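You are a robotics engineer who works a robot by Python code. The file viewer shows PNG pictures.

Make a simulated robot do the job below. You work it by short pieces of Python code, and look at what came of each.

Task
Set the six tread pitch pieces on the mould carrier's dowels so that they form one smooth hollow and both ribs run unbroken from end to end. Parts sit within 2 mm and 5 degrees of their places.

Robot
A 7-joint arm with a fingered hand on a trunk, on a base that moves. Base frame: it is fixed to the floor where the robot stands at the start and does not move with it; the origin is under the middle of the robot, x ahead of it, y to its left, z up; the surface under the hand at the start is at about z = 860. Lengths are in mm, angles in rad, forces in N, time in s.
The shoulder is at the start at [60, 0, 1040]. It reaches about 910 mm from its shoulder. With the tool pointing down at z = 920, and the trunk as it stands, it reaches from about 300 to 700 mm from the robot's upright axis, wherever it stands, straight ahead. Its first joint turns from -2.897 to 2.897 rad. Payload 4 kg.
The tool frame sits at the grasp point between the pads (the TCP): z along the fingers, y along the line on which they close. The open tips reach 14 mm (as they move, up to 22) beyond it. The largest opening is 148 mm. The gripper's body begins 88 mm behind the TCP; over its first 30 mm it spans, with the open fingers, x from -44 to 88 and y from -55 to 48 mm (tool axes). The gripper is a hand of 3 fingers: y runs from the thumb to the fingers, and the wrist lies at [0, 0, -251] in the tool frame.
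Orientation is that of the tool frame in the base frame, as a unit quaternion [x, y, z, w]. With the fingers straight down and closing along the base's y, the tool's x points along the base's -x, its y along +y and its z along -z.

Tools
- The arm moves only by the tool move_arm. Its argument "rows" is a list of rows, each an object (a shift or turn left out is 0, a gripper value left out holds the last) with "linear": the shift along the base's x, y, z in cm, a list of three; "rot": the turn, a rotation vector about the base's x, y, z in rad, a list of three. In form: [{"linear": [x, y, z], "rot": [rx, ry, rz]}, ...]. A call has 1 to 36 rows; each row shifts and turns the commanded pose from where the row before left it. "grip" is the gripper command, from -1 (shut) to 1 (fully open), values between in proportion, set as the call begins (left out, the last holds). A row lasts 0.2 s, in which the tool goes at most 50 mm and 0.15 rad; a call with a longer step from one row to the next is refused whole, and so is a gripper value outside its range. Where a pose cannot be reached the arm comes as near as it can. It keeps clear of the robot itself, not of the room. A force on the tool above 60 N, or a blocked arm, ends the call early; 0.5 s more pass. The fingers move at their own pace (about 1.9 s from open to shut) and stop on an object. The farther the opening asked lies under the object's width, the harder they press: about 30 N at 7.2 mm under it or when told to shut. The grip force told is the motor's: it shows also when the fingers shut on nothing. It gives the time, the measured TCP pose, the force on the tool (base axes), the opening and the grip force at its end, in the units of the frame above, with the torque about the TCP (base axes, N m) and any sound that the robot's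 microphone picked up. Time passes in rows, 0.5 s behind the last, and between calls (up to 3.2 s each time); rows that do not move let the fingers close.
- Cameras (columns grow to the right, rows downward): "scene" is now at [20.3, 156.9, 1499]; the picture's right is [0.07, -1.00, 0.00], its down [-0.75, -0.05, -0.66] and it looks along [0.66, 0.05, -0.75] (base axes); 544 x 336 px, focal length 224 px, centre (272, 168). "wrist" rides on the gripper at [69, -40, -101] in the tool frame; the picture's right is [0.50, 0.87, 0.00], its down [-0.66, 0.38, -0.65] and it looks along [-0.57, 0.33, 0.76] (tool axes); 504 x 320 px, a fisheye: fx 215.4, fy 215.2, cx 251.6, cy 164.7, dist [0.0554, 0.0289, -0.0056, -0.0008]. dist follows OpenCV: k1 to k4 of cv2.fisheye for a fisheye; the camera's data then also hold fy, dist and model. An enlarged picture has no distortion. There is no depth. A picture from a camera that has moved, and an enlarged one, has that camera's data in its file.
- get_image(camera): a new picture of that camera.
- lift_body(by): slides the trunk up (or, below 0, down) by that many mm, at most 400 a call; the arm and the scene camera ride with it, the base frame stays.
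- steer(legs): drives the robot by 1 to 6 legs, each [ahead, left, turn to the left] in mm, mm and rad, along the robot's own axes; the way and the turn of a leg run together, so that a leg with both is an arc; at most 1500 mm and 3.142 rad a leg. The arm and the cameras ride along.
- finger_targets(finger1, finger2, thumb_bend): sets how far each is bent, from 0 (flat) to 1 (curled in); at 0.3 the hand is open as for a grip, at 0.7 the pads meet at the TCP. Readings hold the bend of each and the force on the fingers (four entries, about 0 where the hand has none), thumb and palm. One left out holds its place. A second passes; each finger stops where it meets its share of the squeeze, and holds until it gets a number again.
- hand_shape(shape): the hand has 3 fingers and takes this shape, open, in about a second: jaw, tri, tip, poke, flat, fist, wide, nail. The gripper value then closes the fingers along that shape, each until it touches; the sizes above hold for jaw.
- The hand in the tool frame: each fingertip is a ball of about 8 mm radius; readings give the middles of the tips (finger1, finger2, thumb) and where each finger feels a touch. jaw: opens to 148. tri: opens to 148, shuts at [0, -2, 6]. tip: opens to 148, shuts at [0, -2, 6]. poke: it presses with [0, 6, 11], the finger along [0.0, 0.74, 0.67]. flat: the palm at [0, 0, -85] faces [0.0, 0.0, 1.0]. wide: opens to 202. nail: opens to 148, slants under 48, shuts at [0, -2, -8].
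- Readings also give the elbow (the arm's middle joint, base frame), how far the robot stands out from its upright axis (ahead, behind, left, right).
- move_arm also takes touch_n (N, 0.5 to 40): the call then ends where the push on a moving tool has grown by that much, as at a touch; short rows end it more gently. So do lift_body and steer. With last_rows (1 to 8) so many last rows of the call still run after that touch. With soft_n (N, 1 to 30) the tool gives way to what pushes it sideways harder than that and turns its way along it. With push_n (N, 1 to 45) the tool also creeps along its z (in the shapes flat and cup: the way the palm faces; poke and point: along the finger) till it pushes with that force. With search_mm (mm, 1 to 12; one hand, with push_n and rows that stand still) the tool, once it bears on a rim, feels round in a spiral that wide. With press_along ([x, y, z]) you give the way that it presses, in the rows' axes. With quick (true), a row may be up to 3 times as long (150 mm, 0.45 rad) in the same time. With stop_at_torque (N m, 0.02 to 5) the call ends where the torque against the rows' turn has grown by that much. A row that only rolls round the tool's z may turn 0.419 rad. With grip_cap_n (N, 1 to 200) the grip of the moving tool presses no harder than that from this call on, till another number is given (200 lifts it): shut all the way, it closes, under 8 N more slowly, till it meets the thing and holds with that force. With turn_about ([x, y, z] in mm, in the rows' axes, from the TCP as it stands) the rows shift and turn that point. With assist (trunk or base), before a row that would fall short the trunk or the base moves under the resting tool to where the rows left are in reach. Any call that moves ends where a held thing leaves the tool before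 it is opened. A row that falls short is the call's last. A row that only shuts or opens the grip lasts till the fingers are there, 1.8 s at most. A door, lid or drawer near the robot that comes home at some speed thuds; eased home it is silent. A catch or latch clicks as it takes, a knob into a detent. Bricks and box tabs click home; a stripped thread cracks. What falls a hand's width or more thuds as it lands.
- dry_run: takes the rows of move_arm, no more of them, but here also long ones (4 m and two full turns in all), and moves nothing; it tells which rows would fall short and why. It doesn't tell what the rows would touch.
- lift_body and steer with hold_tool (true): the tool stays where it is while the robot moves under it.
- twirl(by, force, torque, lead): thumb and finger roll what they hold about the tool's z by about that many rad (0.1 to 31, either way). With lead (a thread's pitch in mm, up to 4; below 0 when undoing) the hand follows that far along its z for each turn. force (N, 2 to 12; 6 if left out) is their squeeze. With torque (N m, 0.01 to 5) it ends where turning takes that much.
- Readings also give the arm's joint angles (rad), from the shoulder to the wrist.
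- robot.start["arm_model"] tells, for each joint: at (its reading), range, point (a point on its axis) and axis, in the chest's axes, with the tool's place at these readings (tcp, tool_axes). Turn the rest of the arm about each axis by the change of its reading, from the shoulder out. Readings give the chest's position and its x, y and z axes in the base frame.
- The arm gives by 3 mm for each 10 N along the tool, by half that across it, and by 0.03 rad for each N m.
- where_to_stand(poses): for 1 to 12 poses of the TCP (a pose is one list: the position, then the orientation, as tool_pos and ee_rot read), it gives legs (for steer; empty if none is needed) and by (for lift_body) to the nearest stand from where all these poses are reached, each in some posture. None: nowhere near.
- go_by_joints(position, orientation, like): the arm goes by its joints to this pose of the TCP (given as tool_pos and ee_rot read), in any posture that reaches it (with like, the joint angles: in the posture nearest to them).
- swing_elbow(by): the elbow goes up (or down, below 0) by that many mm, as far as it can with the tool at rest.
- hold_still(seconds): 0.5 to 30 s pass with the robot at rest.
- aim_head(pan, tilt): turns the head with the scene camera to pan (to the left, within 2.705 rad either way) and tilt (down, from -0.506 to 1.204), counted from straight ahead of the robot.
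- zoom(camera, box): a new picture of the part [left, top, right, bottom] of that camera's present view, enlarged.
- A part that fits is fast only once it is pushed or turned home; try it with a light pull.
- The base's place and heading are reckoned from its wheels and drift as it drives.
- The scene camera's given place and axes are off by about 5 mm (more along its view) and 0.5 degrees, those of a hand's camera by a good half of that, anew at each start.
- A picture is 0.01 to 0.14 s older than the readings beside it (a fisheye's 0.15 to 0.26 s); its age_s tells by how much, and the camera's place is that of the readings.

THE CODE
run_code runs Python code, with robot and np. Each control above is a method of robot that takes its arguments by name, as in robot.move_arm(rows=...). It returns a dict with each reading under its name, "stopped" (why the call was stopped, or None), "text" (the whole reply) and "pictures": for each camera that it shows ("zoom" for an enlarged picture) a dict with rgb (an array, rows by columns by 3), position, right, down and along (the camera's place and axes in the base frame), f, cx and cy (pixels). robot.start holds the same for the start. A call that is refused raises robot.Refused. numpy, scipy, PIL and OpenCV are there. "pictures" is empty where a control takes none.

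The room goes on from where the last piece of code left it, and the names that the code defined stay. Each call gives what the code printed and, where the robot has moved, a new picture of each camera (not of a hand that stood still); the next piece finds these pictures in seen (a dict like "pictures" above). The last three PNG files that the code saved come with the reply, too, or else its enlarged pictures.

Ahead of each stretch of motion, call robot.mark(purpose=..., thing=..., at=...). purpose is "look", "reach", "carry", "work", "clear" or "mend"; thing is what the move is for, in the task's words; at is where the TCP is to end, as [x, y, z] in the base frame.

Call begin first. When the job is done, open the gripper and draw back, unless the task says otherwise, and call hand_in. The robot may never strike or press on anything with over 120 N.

Request:
begin()

```text
The code runs in /workdir/runs/start0.
clock: 0.0
tool_pos: [443.2, 117.9, 1161.5]
ee_rot: [0.0, 1.0, 0.0, -0.001]
force: [-0.5, -0.4, 1.0]
moment: [0.03, -0.01, 0.01]
width: 148.0
grasp_force: 0.1
shape: jaw
bend: [0.3, 0.3, 0.3]
finger forces: [0.0, 0.1, 0.0, 0.0, 0.1, 0.0]
fingertips: [[71.0, 41.3, 5.3], [-70.1, 40.1, 6.2], [-0.2, -82.1, 5.4]]
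joint angles: [0.166, 0.141, 0.538, 1.429, -0.072, 1.59, -1.204]
elbow: [137.6, 7.1, 1369.2]
trunk travel left (down, up): [-475.0, 115.0]
robot x, y, heading: [-4.5, 0.5, -0.0]
stands out: [525.0, 285.0, 334.0, 261.0]
chest position: [0.5, -0.2, 1039.1]
chest axes: [[1.0, 0.0, 0.0], [0.0, 1.0, -0.0001], [0.0, 0.0001, 1.0]]
head pan, tilt: [0.072, 0.852]
at 0 s; pictures: scene, wrist
```

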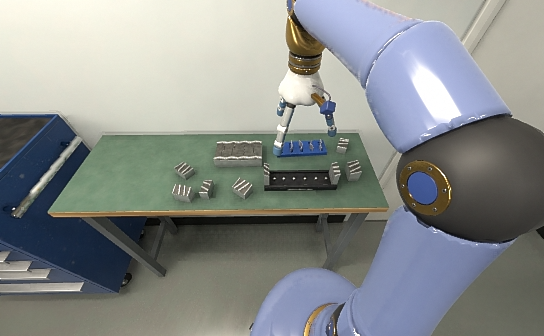

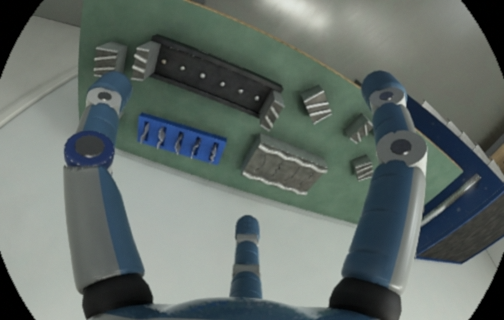

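```python
from PIL import Image
import cv2, json
print(robot.start.keys())
print({k:v for k,v in robot.start['pictures']['scene'].items() if k!='rgb'})
print({k:v for k,v in robot.start['pictures']['wrist'].items() if k!='rgb'})
print(robot.start['arm_model'])
Z={}
Z['a']=robot.zoom(camera='scene',box=[160,120,380,220])
print(Z['a']['text'])
print({k:(v if k!='rgb' else v.shape) for k,v in Z['a']['pictures']['zoom'].items()})
Z['b']=robot.zoom(camera='scene',box=[255,130,370,200])
Z['c']=robot.zoom(camera='scene',box=[165,135,275,205])
```

```text
dict_keys(['stopped', 'text', 'clock', 'tool_pos', 'ee_rot', 'force', 'moment', 'width', 'grasp_force', 'shape', 'bend', 'finger forces', 'fingertips', 'joint angles', 'elbow', 'trunk travel left (down, up)', 'robot x, y, heading', 'stands out', 'chest position', 'chest axes', 'head pan, tilt', 'pictures', 'arm_model'])
{'position': array([  20.3,  156.9, 1499. ]), 'right': array([ 7.220e-02, -9.974e-01,  1.000e-04]), 'down': array([-0.7505, -0.0544, -0.6586]), 'along': array([ 0.6569,  0.0475, -0.7525]), 'f': 223.9, 'cx': 272.0, 'cy': 168.0, 'age_s': 0.083}
{'position': array([ 373.5,   79.7, 1261.8]), 'right': array([-4.997e-01,  8.662e-01, -5.000e-04]), 'down': array([0.6547, 0.3782, 0.6545]), 'along': array([ 0.5671,  0.3267, -0.7562]), 'f': 215.4, 'cx': 251.6, 'cy': 164.7, 'fy': 215.2, 'dist': array([ 0.0554,  0.0289, -0.0056, -0.0008]), 'model': 'fisheye', 'age_s': 0.159}
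{'at': [0.16563, 0.14085, 0.53774, 1.42925, -0.07156, 1.59052, -1.20393], 'range': [[-2.86234, 2.86234], [-1.46608, 2.05949], [-2.56563, 2.56563], [0.03491, 2.56563], [-2.86234, 2.86234], [-2.00713, 2.00713], [-3.00197, 3.00197]], 'point': [[60.0, -0.1, -161.7], [60.0, -0.1, 0.2], [73.9, -2.4, 100.2], [140.3, 5.4, 329.1], [237.1, 39.8, 367.6], [442.4, 118.5, 372.1], [442.4, 118.5, 302.1]], 'axis': [[0.0, 0.0001, -1.0], [0.1648, 0.9863, 0.0001], [0.1384, -0.0232, 0.9901], [-0.3586, 0.9307, 0.072], [0.9335, 0.3581, 0.0204], [-0.3581, 0.9337, 0.0005], [0.0004, 0.0007, -1.0]], 'slides': [False, False, False, False, False, False, False], 'tcp': [442.5, 118.7, 121.4], 'tool_axes': [[-1.0, 0.0006, -0.0004], [0.0006, 1.0, 0.0007], [0.0004, 0.0007, -1.0]]}
2.47 times; it has an f, cx and cy of its own
{'position': array([  20.3,  156.9, 1499. ]), 'right': array([ 7.220e-02, -9.974e-01,  1.000e-04]), 'down': array([-0.7505, -0.0544, -0.6586]), 'along': array([ 0.6569,  0.0475, -0.7525]), 'f': 553.6, 'cx': 276.9, 'cy': 163.1, 'age_s': 0.083, 'rgb': (336, 544, 3)}
at 0 s; pictures: 002_zoom.png, 003_zoom.png, 004_zoom.png
```

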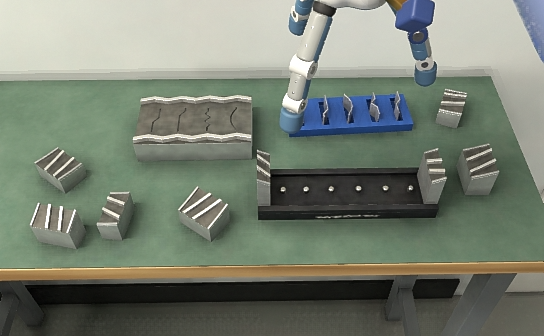

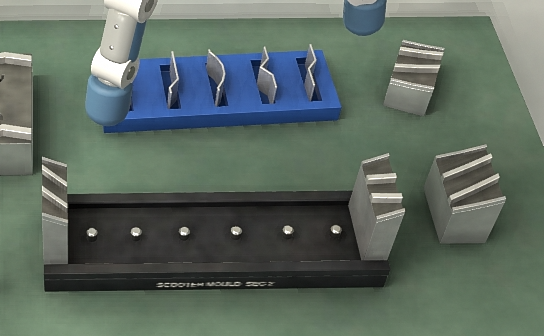

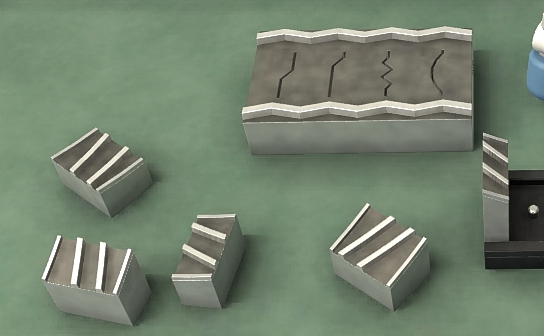

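```python
def zm(name,cam,box):
    r=robot.zoom(camera=cam,box=box); Z[name]=r['pictures']['zoom']; return Z[name]
def save(img,name,s=1):
    im=Image.fromarray(img)
    if s!=1: im=im.resize((int(im.width*s),int(im.height*s)),Image.LANCZOS)
    im.save(name)
a=zm('L','scene',[165,152,255,208]); save(a['rgb'],'L.png',2)
a=zm('M','scene',[255,148,345,204]); save(a['rgb'],'M.png',2)
a=zm('R','scene',[295,130,385,186]); save(a['rgb'],'R.png',2)
for k in 'LMR': print({kk:(v if kk!='rgb' else v.shape) for kk,v in Z[k].items()})
```

```text
{'position': array([  20.3,  156.9, 1499. ]), 'right': array([ 7.220e-02, -9.974e-01,  1.000e-04]), 'down': array([-0.7505, -0.0544, -0.6586]), 'along': array([ 0.6569,  0.0475, -0.7525]), 'f': 1343.4, 'cx': 644.0, 'cy': 96.0, 'age_s': 0.083, 'rgb': (336, 544, 3)}
{'position': array([  20.3,  156.9, 1499. ]), 'right': array([ 7.220e-02, -9.974e-01,  1.000e-04]), 'down': array([-0.7505, -0.0544, -0.6586]), 'along': array([ 0.6569,  0.0475, -0.7525]), 'f': 1343.4, 'cx': 104.0, 'cy': 120.0, 'age_s': 0.083, 'rgb': (336, 544, 3)}
{'position': array([  20.3,  156.9, 1499. ]), 'right': array([ 7.220e-02, -9.974e-01,  1.000e-04]), 'down': array([-0.7505, -0.0544, -0.6586]), 'along': array([ 0.6569,  0.0475, -0.7525]), 'f': 1343.4, 'cx': -136.0, 'cy': 228.0, 'age_s': 0.083, 'rgb': (336, 544, 3)}
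at 0 s; pictures: L.png, M.png, R.png
```

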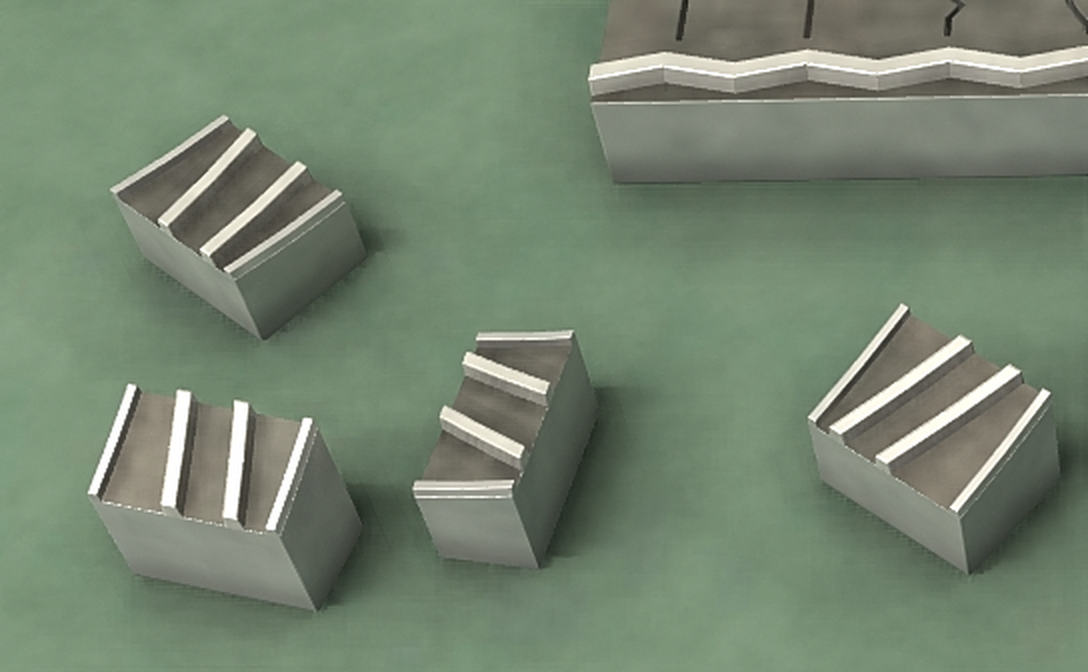

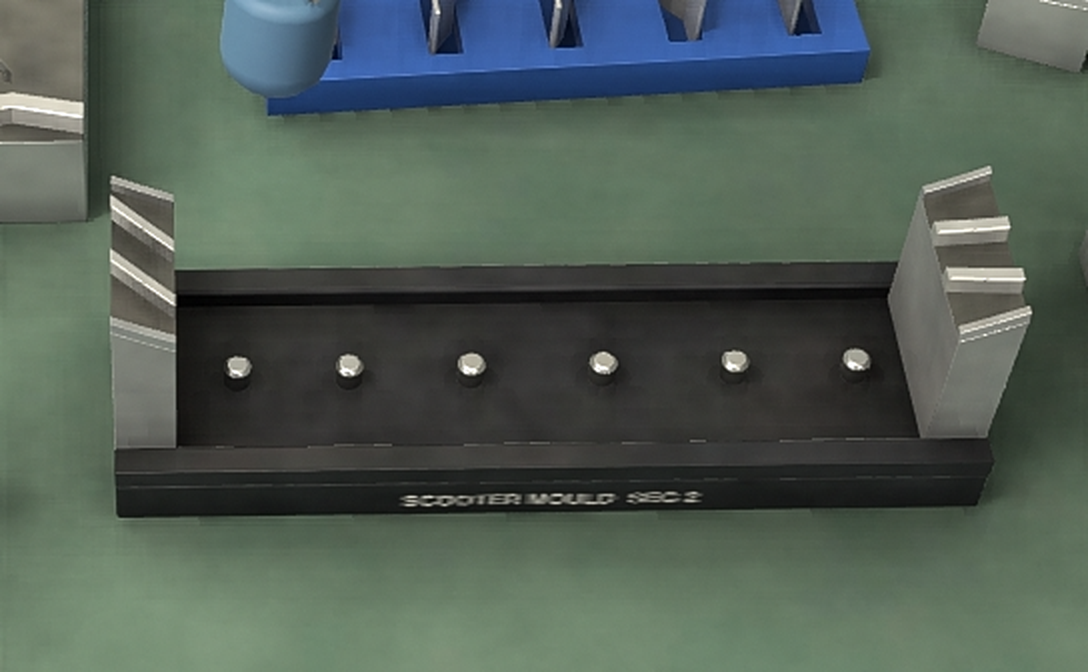

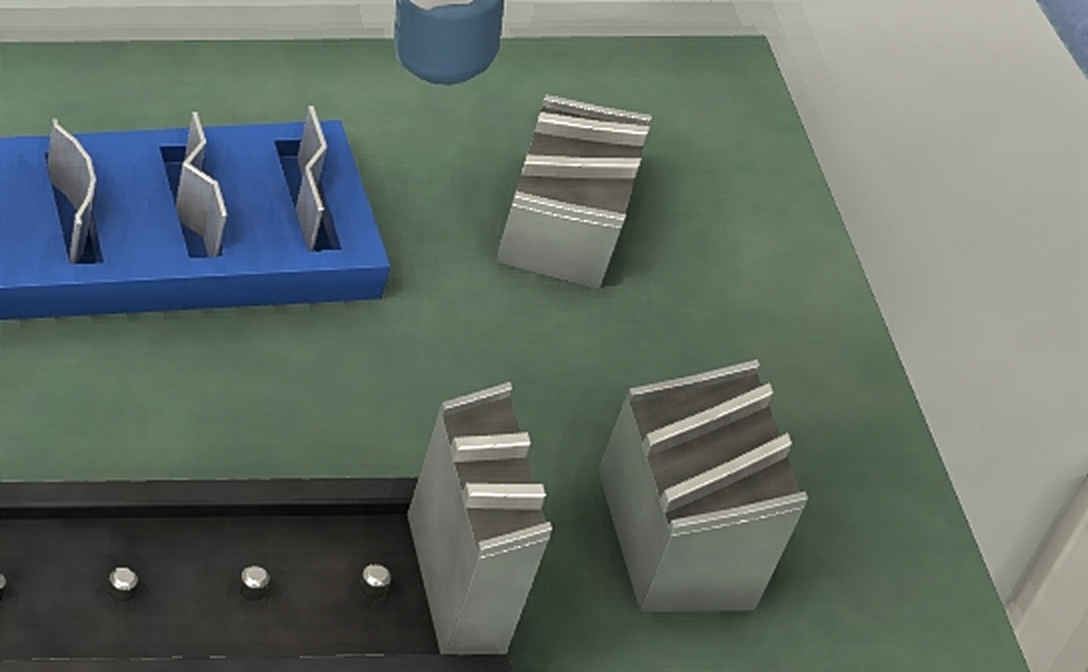

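```python
def box(cx,cy,w,cam='scene'):
    h=w*(336/544 if cam=='scene' else 320/504)
    return [cx-w/2,cy-h/2,cx+w/2,cy+h/2]
cent={'A':(184,170),'B':(183,192),'C':(206,189),'D':(242,187),'E':(343,145),'F':(353,170),'EL':(267,174),'ER':(335,174)}
for k,(x,y) in cent.items():
    zm('s'+k,'scene',box(x,y,45))
def mont(keys,name,cols=2,s=1):
    ims=[Z[k]['rgb'] for k in keys]
    while len(ims)%cols: ims.append(ims[0]*0)
    rows=[np.hstack(ims[i:i+cols]) for i in range(0,len(ims),cols)]
    save(np.vstack(rows),name,s)
mont(['sA','sB','sC','sD'],'m1.png',s=1.3); mont(['sE','sF','sEL','sER'],'m2.png',s=1.3)
zm('w1','wrist',box(160,85,160,'wrist')); zm('w2','wrist',box(330,125,140,'wrist'))
mont(['w1','w2'],'m3.png',cols=1,s=2)
for k in ['w1','w2','sA']: print({kk:(v if kk!='rgb' else v.shape) for kk,v in Z[k].items()})
```

```text
{'position': array([ 373.5,   79.7, 1261.8]), 'right': array([-4.997e-01,  8.662e-01, -5.000e-04]), 'down': array([0.6547, 0.3782, 0.6545]), 'along': array([ 0.5671,  0.3267, -0.7562]), 'f': 488.7, 'cx': 530.3, 'cy': 486.7, 'age_s': 0.159, 'rgb': (504, 504, 3)}
{'position': array([ 373.5,   79.7, 1261.8]), 'right': array([-4.997e-01,  8.662e-01, -5.000e-04]), 'down': array([0.6547, 0.3782, 0.6545]), 'along': array([ 0.5671,  0.3267, -0.7562]), 'f': 638.6, 'cx': -25.2, 'cy': 393.9, 'age_s': 0.159, 'rgb': (504, 504, 3)}
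{'position': array([  20.3,  156.9, 1499. ]), 'right': array([ 7.220e-02, -9.974e-01,  1.000e-04]), 'down': array([-0.7505, -0.0544, -0.6586]), 'along': array([ 0.6569,  0.0475, -0.7525]), 'f': 2706.1, 'cx': 1335.6, 'cy': 143.8, 'age_s': 0.083, 'rgb': (336, 544, 3)}
at 0 s; pictures: m1.png, m2.png
```

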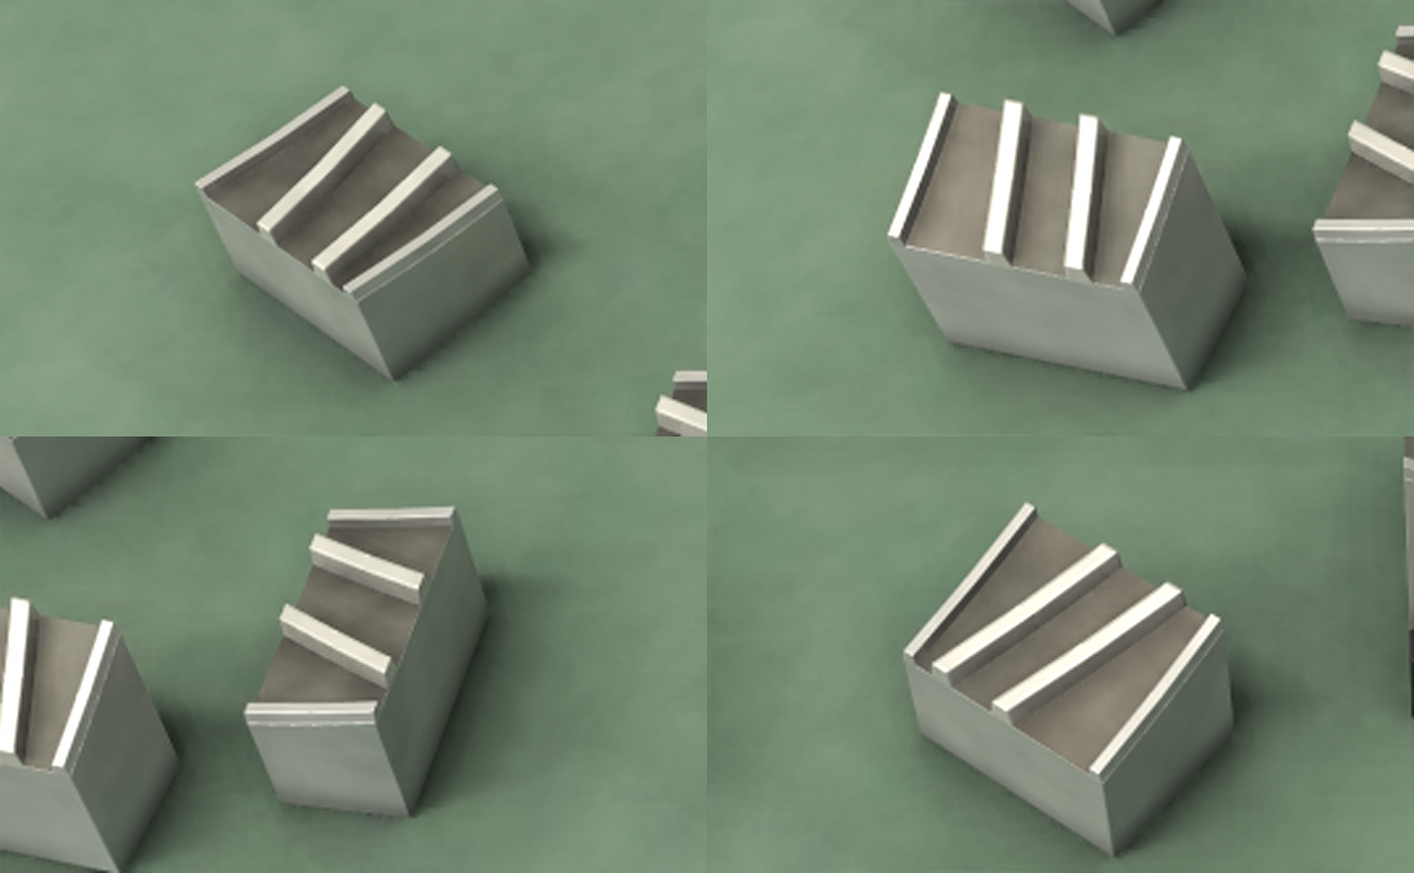

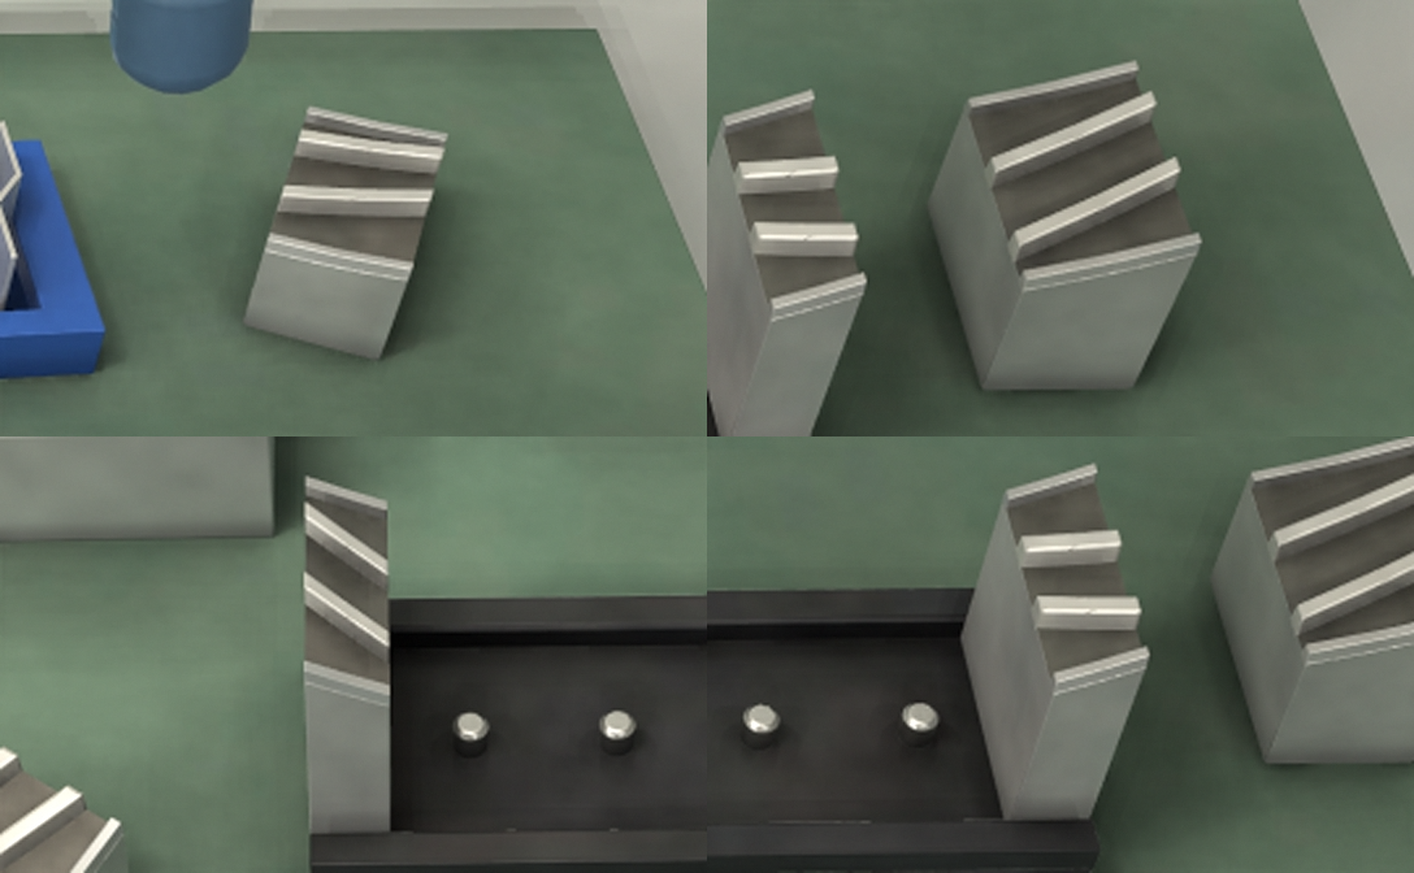

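```python
save(Z['w1']['rgb'],'w1.png',2); save(Z['w2']['rgb'],'w2.png',2)
```

```text
at 0 s; pictures: w1.png, w2.png
```

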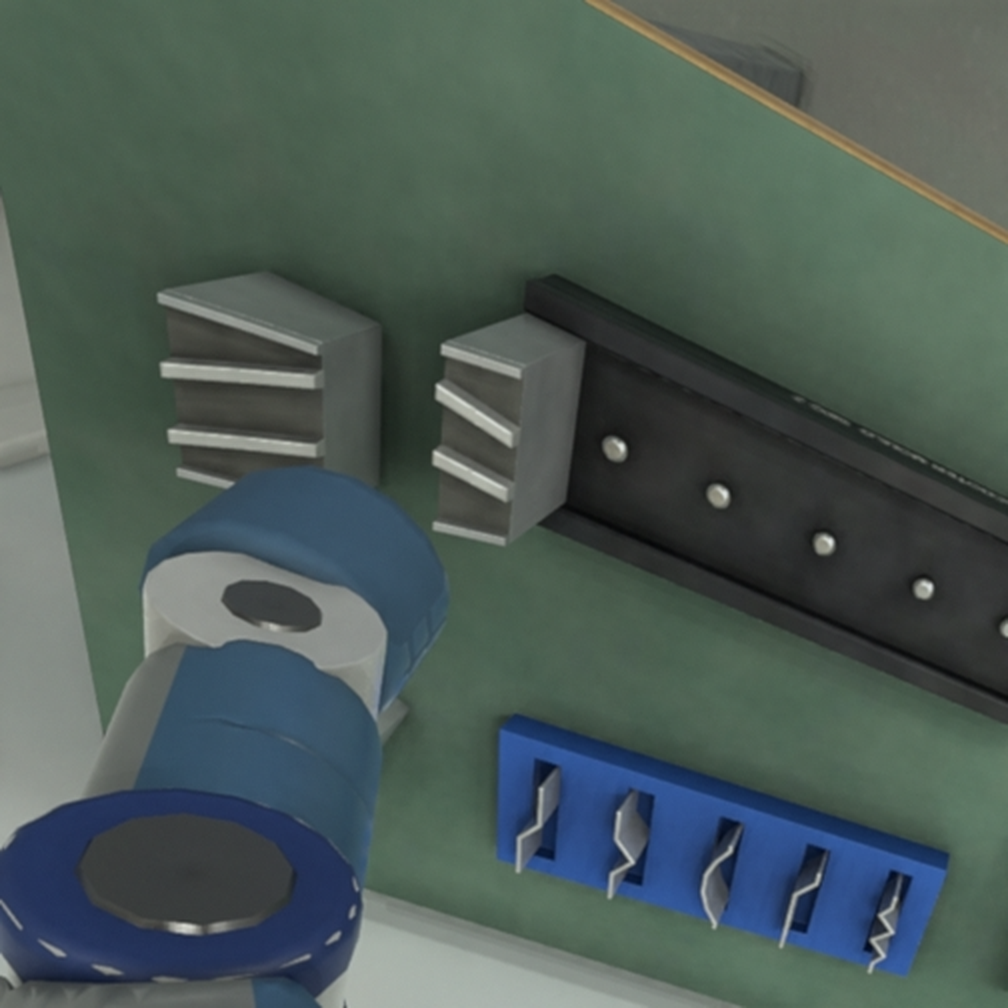

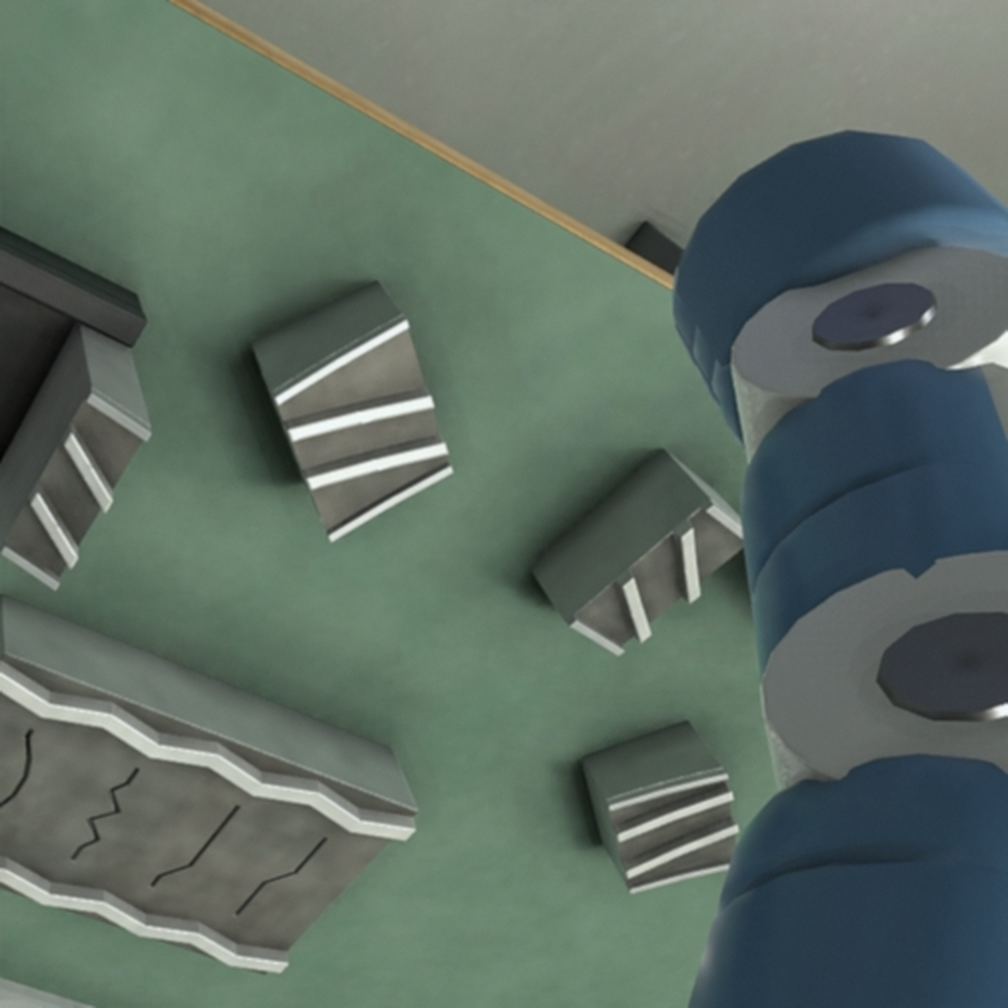

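```python
import pickle
pickle.dump({k:v for k,v in Z.items() if 'rgb' in v},open('Z0.pkl','wb'))
def gridimg(rgb,crop,s,step=20):
    x0,y0,x1,y1=crop
    im=cv2.resize(np.ascontiguousarray(rgb[y0:y1,x0:x1]),None,fx=s,fy=s,interpolation=cv2.INTER_CUBIC)
    for x in range((x0+step-1)//step*step,x1,step):
        X=int((x-x0)*s); cv2.line(im,(X,0),(X,8),(255,255,0),1); cv2.putText(im,str(x),(X-10,20),0,0.35,(255,255,0),1)
        for y in range((y0+step-1)//step*step,y1,step):
            Y=int((y-y0)*s); cv2.circle(im,(X,Y),1,(255,0,0),-1)
    for y in range((y0+step-1)//step*step,y1,step):
        Y=int((y-y0)*s); cv2.putText(im,str(y),(0,Y+4),0,0.35,(255,255,0),1)
    return im
def ray(c,px):
    d=c['along']+c['right']*(px[0]-c['cx'])/c['f']+c['down']*(px[1]-c['cy'])/c['f']
    return d
def onz(c,px,z):
    d=ray(c,px); return c['position']+d*(z-c['position'][2])/d[2]
def proj(c,P):
    P=np.atleast_2d(P)-c['position']
    Rm=np.array([c['right'],c['down'],c['along']])
    q=P@np.linalg.inv(Rm)
    if c.get('model')=='fisheye':
        r=np.hypot(q[:,0],q[:,1]); th=np.arctan2(r,q[:,2]); k=c['dist']
        td=th*(1+k[0]*th**2+k[1]*th**4+k[2]*th**6+k[3]*th**8)
        return np.c_[c['cx']+c['f']*td*q[:,0]/r,c['cy']+c['fy']*td*q[:,1]/r]
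    return np.c_[c['cx']+c['f']*q[:,0]/q[:,2],c['cy']+c['f']*q[:,1]/q[:,2]]
def tri(obs):
    A=np.zeros((3,3));b=np.zeros(3)
    for c,px in obs:
        d=ray(c,px); d=d/np.linalg.norm(d); M=np.eye(3)-np.outer(d,d); A+=M; b+=M@c['position']
    P=np.linalg.solve(A,b)
    return P,[np.round(proj(c,P)[0]-px,1) for c,px in obs]
H=lambda x,y:(x/2,y/2)
def T(x,y,i):  # montage px -> tile px
    return (x/1.3-544*(i%2),y/1.3-336*(i//2))
# rough stereo checks
print('F bottom near left',tri([(Z['sF'],T(984,389,1)),(Z['w1'],H(381,326))]))
print('F bottom near right',tri([(Z['sF'],T(1133,388,1)),(Z['w1'],H(266,272))]))
print('F top near right',tri([(Z['sF'],T(1200,238,1)),(Z['w1'],H(158,293))]))
print('D bottom near',tri([(Z['sD'],T(1115,856,3)),(Z['w2'],H(255,347))]))
print('D bottom left',tri([(Z['sD'],T(919,736,3)),(Z['w2'],H(378,282))]))
for (a,b) in [((856,359),(615,447)),((735,361),(718,494)),((603,363),(824,543)),((471,364),(923,588))]:
    print('dowel',tri([(Z['M'],H(*a)),(Z['w1'],H(*b))]))
```

```text
F bottom near left (array([526.84559801, -82.84963374, 876.5223921 ]), [array([24.6, -8.7]), array([13.3,  3.3])])
F bottom near right (array([ 527.11898627, -114.33248646,  880.49016305]), [array([ 23.4, -10.9]), array([14.1,  2.5])])
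F top near right (array([ 523.91486025, -110.96617814,  936.22395218]), [array([ 21.4, -12.8]), array([15.3,  1.3])])
D bottom near (array([489.15886225, 290.2121305 , 761.29571085]), [array([12.2, 10.4]), array([2.8, 5.9])])
D bottom left (array([439.9232137 , 295.81933638, 859.51893018]), [array([87.8, 58. ]), array([24.6, 39.1])])
dowel (array([521.238819  ,  -3.46197647, 889.94156755]), [array([13.8, -1.1]), array([12. ,  5.6])])
dowel (array([521.9358303 ,  30.46460568, 883.25457932]), [array([13.6,  0.8]), array([10.4,  6.4])])
dowel (array([522.62690515,  68.72481734, 876.13601065]), [array([12.5,  2.8]), array([8.4, 6.8])])
dowel (array([521.73289458, 107.97487703, 871.7111866 ]), [array([11.3,  4.3]), array([6.7, 7. ])])
at 0 s; pictures: none, as the robot has not moved
```

```python
np.set_printoptions(precision=2,suppress=True,linewidth=160)
for (a,b) in [((856,359),(615,447)),((735,361),(718,494)),((603,363),(824,543)),((471,364),(923,588))]:
    print('dowel',onz(Z['M'],H(*a),880),onz(Z['w1'],H(*b),880))
print(onz(Z['sF'],T(984,389,1),860),onz(Z['w1'],H(381,326),860))
print(onz(Z['sF'],T(1133,388,1),860),onz(Z['w1'],H(266,272),860))
print(onz(Z['sD'],T(1115,856,3),860),onz(Z['w2'],H(255,347),860),onz(Z['w2'],H(378,282),860),onz(Z['sD'],T(919,736,3),860),onz(Z['sD'],T(1233,722,3),860))
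W=robot.start['pictures']['wrist']; S=robot.start['pictures']['scene']
def draw(c,pts,s=1,col=(255,0,0),im=None):
    if im is None: im=cv2.resize(np.ascontiguousarray(c['rgb']),None,fx=s,fy=s,interpolation=cv2.INTER_CUBIC)
    for p in proj(c,pts): cv2.circle(im,(int(p[0]*s),int(p[1]*s)),3,col,1)
    return im
pts=np.array([onz(Z['M'],H(*a),880) for a in [(856,359),(735,361),(603,363),(471,364),(349,365),(238,367)]])
print(pts)
from scipy.spatial.transform import Rotation as Ro
R0=Ro.from_quat(robot.start['ee_rot']).as_matrix()
tips=np.array(robot.start['fingertips'])@R0.T+robot.start['tool_pos']
save(draw(W,np.r_[pts,tips],3),'t.png'); save(draw(S,np.r_[pts,tips],3),'t2.png')
```

```text
dowel [527.98   2.11 880.  ] [525.85 -13.95 880.  ]
dowel [524.64  37.73 880.  ] [522.79  22.12 880.  ]
dowel [521.07  76.52 880.  ] [519.66  61.59 880.  ]
dowel [517.89 115.28 880.  ] [516.29 100.64 880.  ]
[536.43 -81.37 860.  ] [535.96 -98.03 860.  ]
[ 539.2  -115.58  860.  ] [ 538.59 -133.06  860.  ]
[429.56 276.29 860.  ] [464.18 244.68 860.  ] [428.97 264.65 860.  ] [457.46 324.1  860.  ] [466.2  255.51 860.  ]
[[527.98   2.11 880.  ]
 [524.64  37.73 880.  ]
 [521.07  76.52 880.  ]
 [517.89 115.28 880.  ]
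 [514.92 151.07 880.  ]
 [511.81 183.59 880.  ]]
at 0 s; pictures: t.png, t2.png
```

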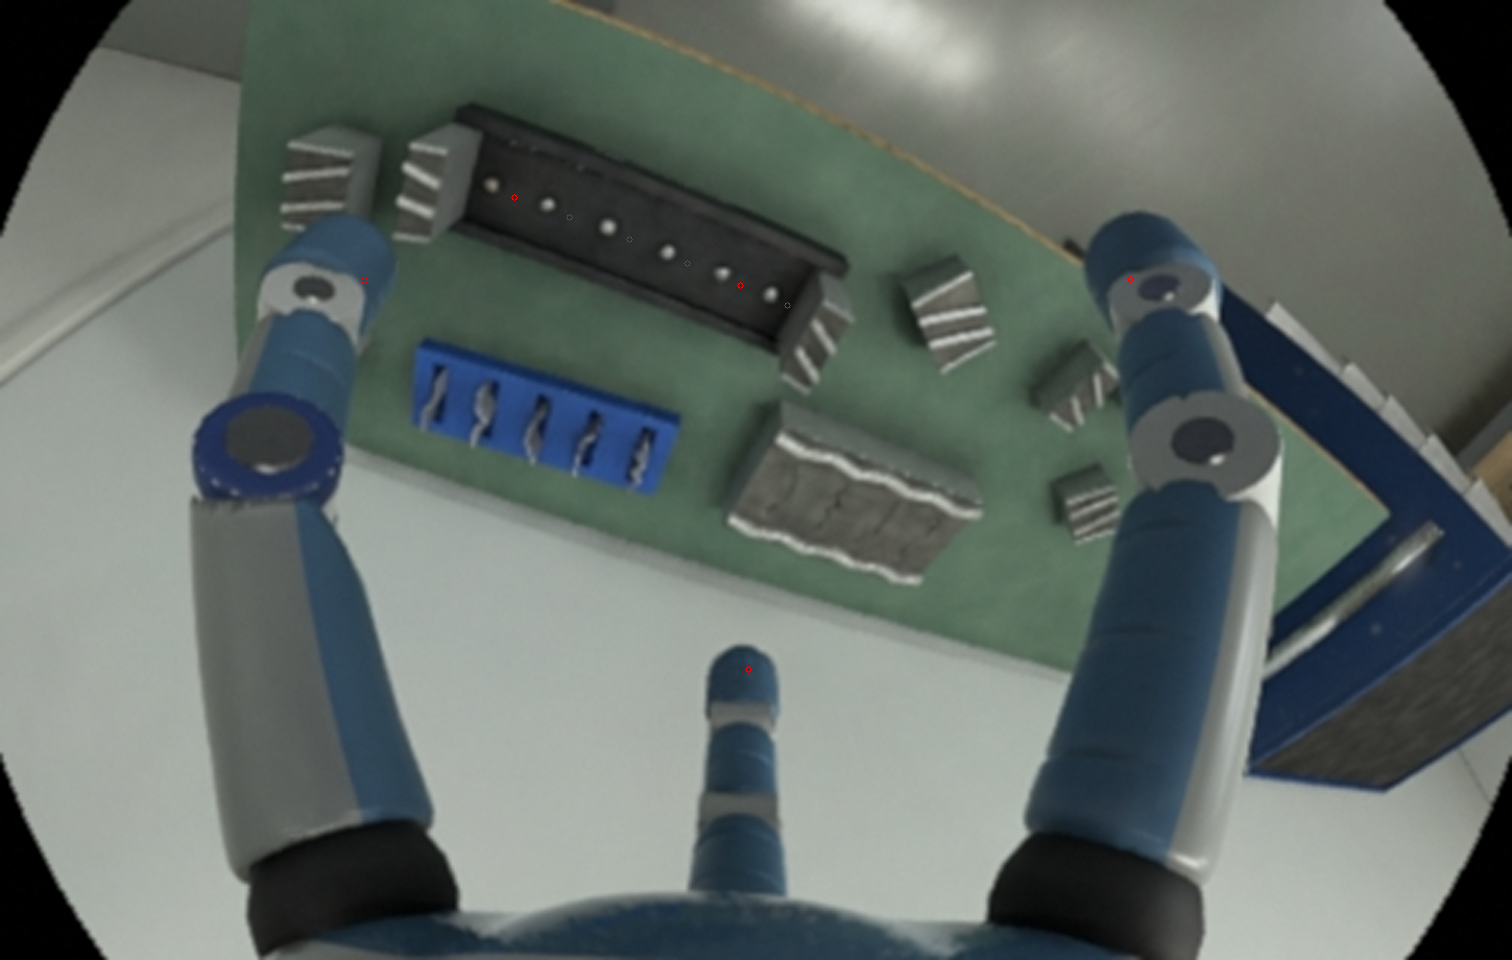

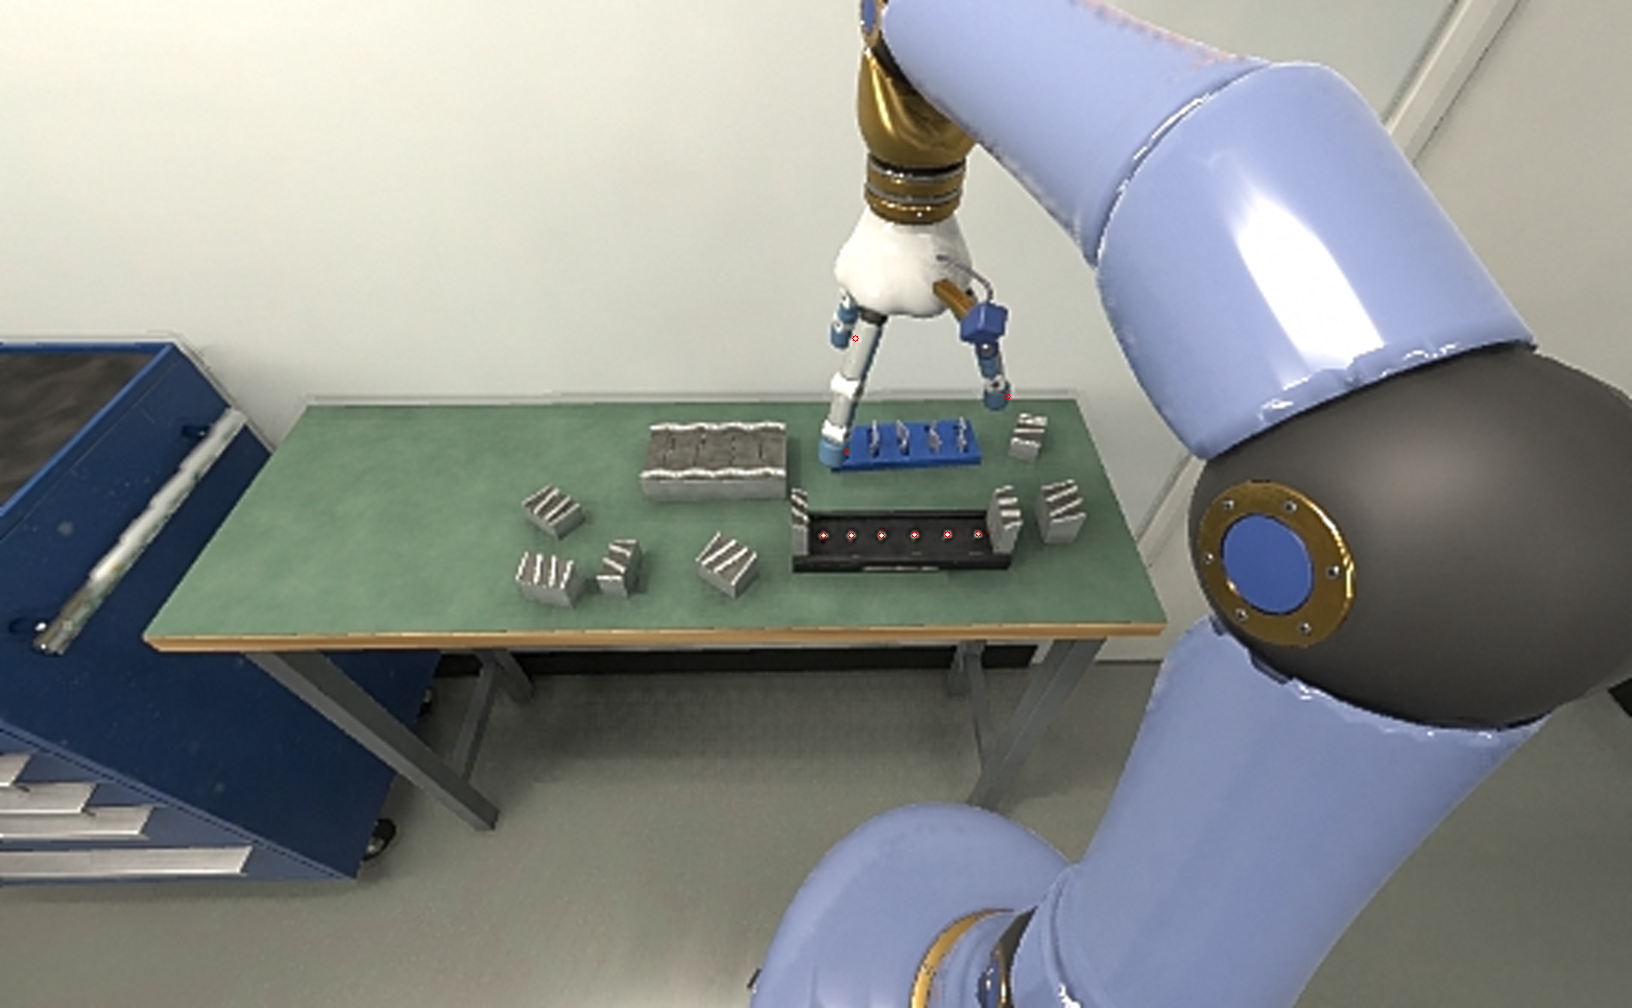

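```python
from scipy.optimize import least_squares
ZT=860.
# local: u along carrier (width w), v across (length D). p=[x,y,yaw,w,D,h0,h1,a0,b0,a1,b1,dr]
def loc2w(p,L,z0=ZT):
    c,s=np.cos(p[2]),np.sin(p[2]); L=np.atleast_2d(L)
    return np.c_[p[0]+c*L[:,0]-s*L[:,1],p[1]+s*L[:,0]+c*L[:,1],z0+L[:,2]]
def kp(p,name):
    w,D,h0,h1=p[3:7]
    t=name[0]; su=1 if name[1]=='+' else -1; sv=1 if name[2]=='+' else -1
    h=h1 if su>0 else h0
    if t=='t': return [su*w/2,sv*D/2,h]
    if t=='b': return [su*w/2,sv*D/2,0]
    if t=='r': return [su*w/2,p[7+(2 if su>0 else 0)+(1 if sv>0 else 0)],h+p[11]]
# for picks: u=+ is 'far' (A,B,D) with v=+ left ;  for C,E,F: u=+ is image left (+y), v=+ is near (-x)
picks={
'A':(0,0.0,{'t-+':(196,184),'t++':(346,87),'t--':(351,293),'t+-':(498,190),'b-+':(238,272),'b--':(394,380),'b+-':(530,268),'r-+':(263,229),'r--':(319,266),'r++':(380,106),'r+-':(446,150)}),
'B':(1,0.0,{'t-+':(888,236),'t++':(942,93),'t--':(1131,283),'t+-':(1182,139),'b-+':(950,341),'b--':(1187,390),'b+-':(1247,272),'r-+':(993,251),'r--':(1074,266),'r++':(1013,101),'r+-':(1088,116)}),
'C':(2,1.57,{'t++':(246,712),'t-+':(375,709),'t+-':(330,511),'t--':(455,507),'b++':(281,801),'b-+':(412,816),'b--':(488,605),'r++':(284,611),'r+-':(313,541),'r-+':(388,664),'r--':(421,578)}),
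'D':(3,-0.5,{'t-+':(904,653),'t++':(1027,503),'t--':(1099,772),'t+-':(1221,620),'b-+':(919,736),'b--':(1115,856),'b+-':(1233,722),'r-+':(939,668),'r--':(1000,706),'r++':(1110,547),'r+-':(1176,587)}),
'E':(0,1.2,{'t++':(270,240),'t-+':(412,266),'t+-':(309,107),'t--':(447,133),'b++':(245,322),'b-+':(380,358),'r++':(285,189),'r+-':(302,132),'r-+':(432,192),'r--':(443,150)}),
'F':(1,1.57,{'t++':(1023,277),'t-+':(1200,239),'t+-':(969,100),'t--':(1136,62),'b+-':(929,205),'b++':(984,389),'b-+':(1133,388),'r++':(1013,238),'r+-':(991,163),'r-+':(1177,163),'r--':(1153,96)}),
}
PP={}
for k,(ti,yaw,pk) in picks.items():
    c=Z['s'+k]; px={n:T(*v,ti) for n,v in pk.items()}
    c0=onz(c,np.mean(list(px.values()),0),890)
    def res(p):
        return np.r_[np.concatenate([proj(c,loc2w(p,kp(p,n)))[0]-v for n,v in px.items()]),(p[11]-1.5)*5]
    r=least_squares(res,[c0[0],c0[1],yaw,36,60,40,40,-10,10,-10,10,1.5])
    PP[k]=r.x; print(k,r.x,np.abs(r.fun).max().round(1))
```

```text
A [528.98 513.97  -0.56  41.49  54.64  31.49  28.27 -16.73   2.44  -9.31  14.06   1.56] 1.6
B [423.14 480.92  -0.14  29.79  54.53  39.9   49.92 -14.91   3.06  -6.28  10.71   1.61] 1.5
C [451.89 410.22   1.52  29.24  54.97  38.14  31.86  -5.98  16.64 -17.26   1.75   1.61] 3.2
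D [461.77 289.41  -0.54  42.01  54.44  31.2   38.54  -0.18  16.87 -14.8    3.6    1.66] 2.0
E [705.26 -80.06   1.26  34.73  53.73  32.14  29.24 -17.81  -0.76 -14.82   8.54   1.5 ] 0.5
F [565.56 -96.04   1.65  35.08  54.41  51.56  38.4  -14.6    5.72  -6.22  16.1    1.44] 2.8
at 0 s; pictures: none, as the robot has not moved
```

```python
a=zm('hand','scene',box(305,118,130)); save(a['rgb'],'h1.png',2.5)
a=zm('hand2','scene',box(285,130,90)); save(a['rgb'],'h2.png',2)
a=zm('hand3','scene',box(325,118,70)); save(a['rgb'],'h3.png',2)
```

```text
at 0 s; pictures: h1.png, h2.png, h3.png
```

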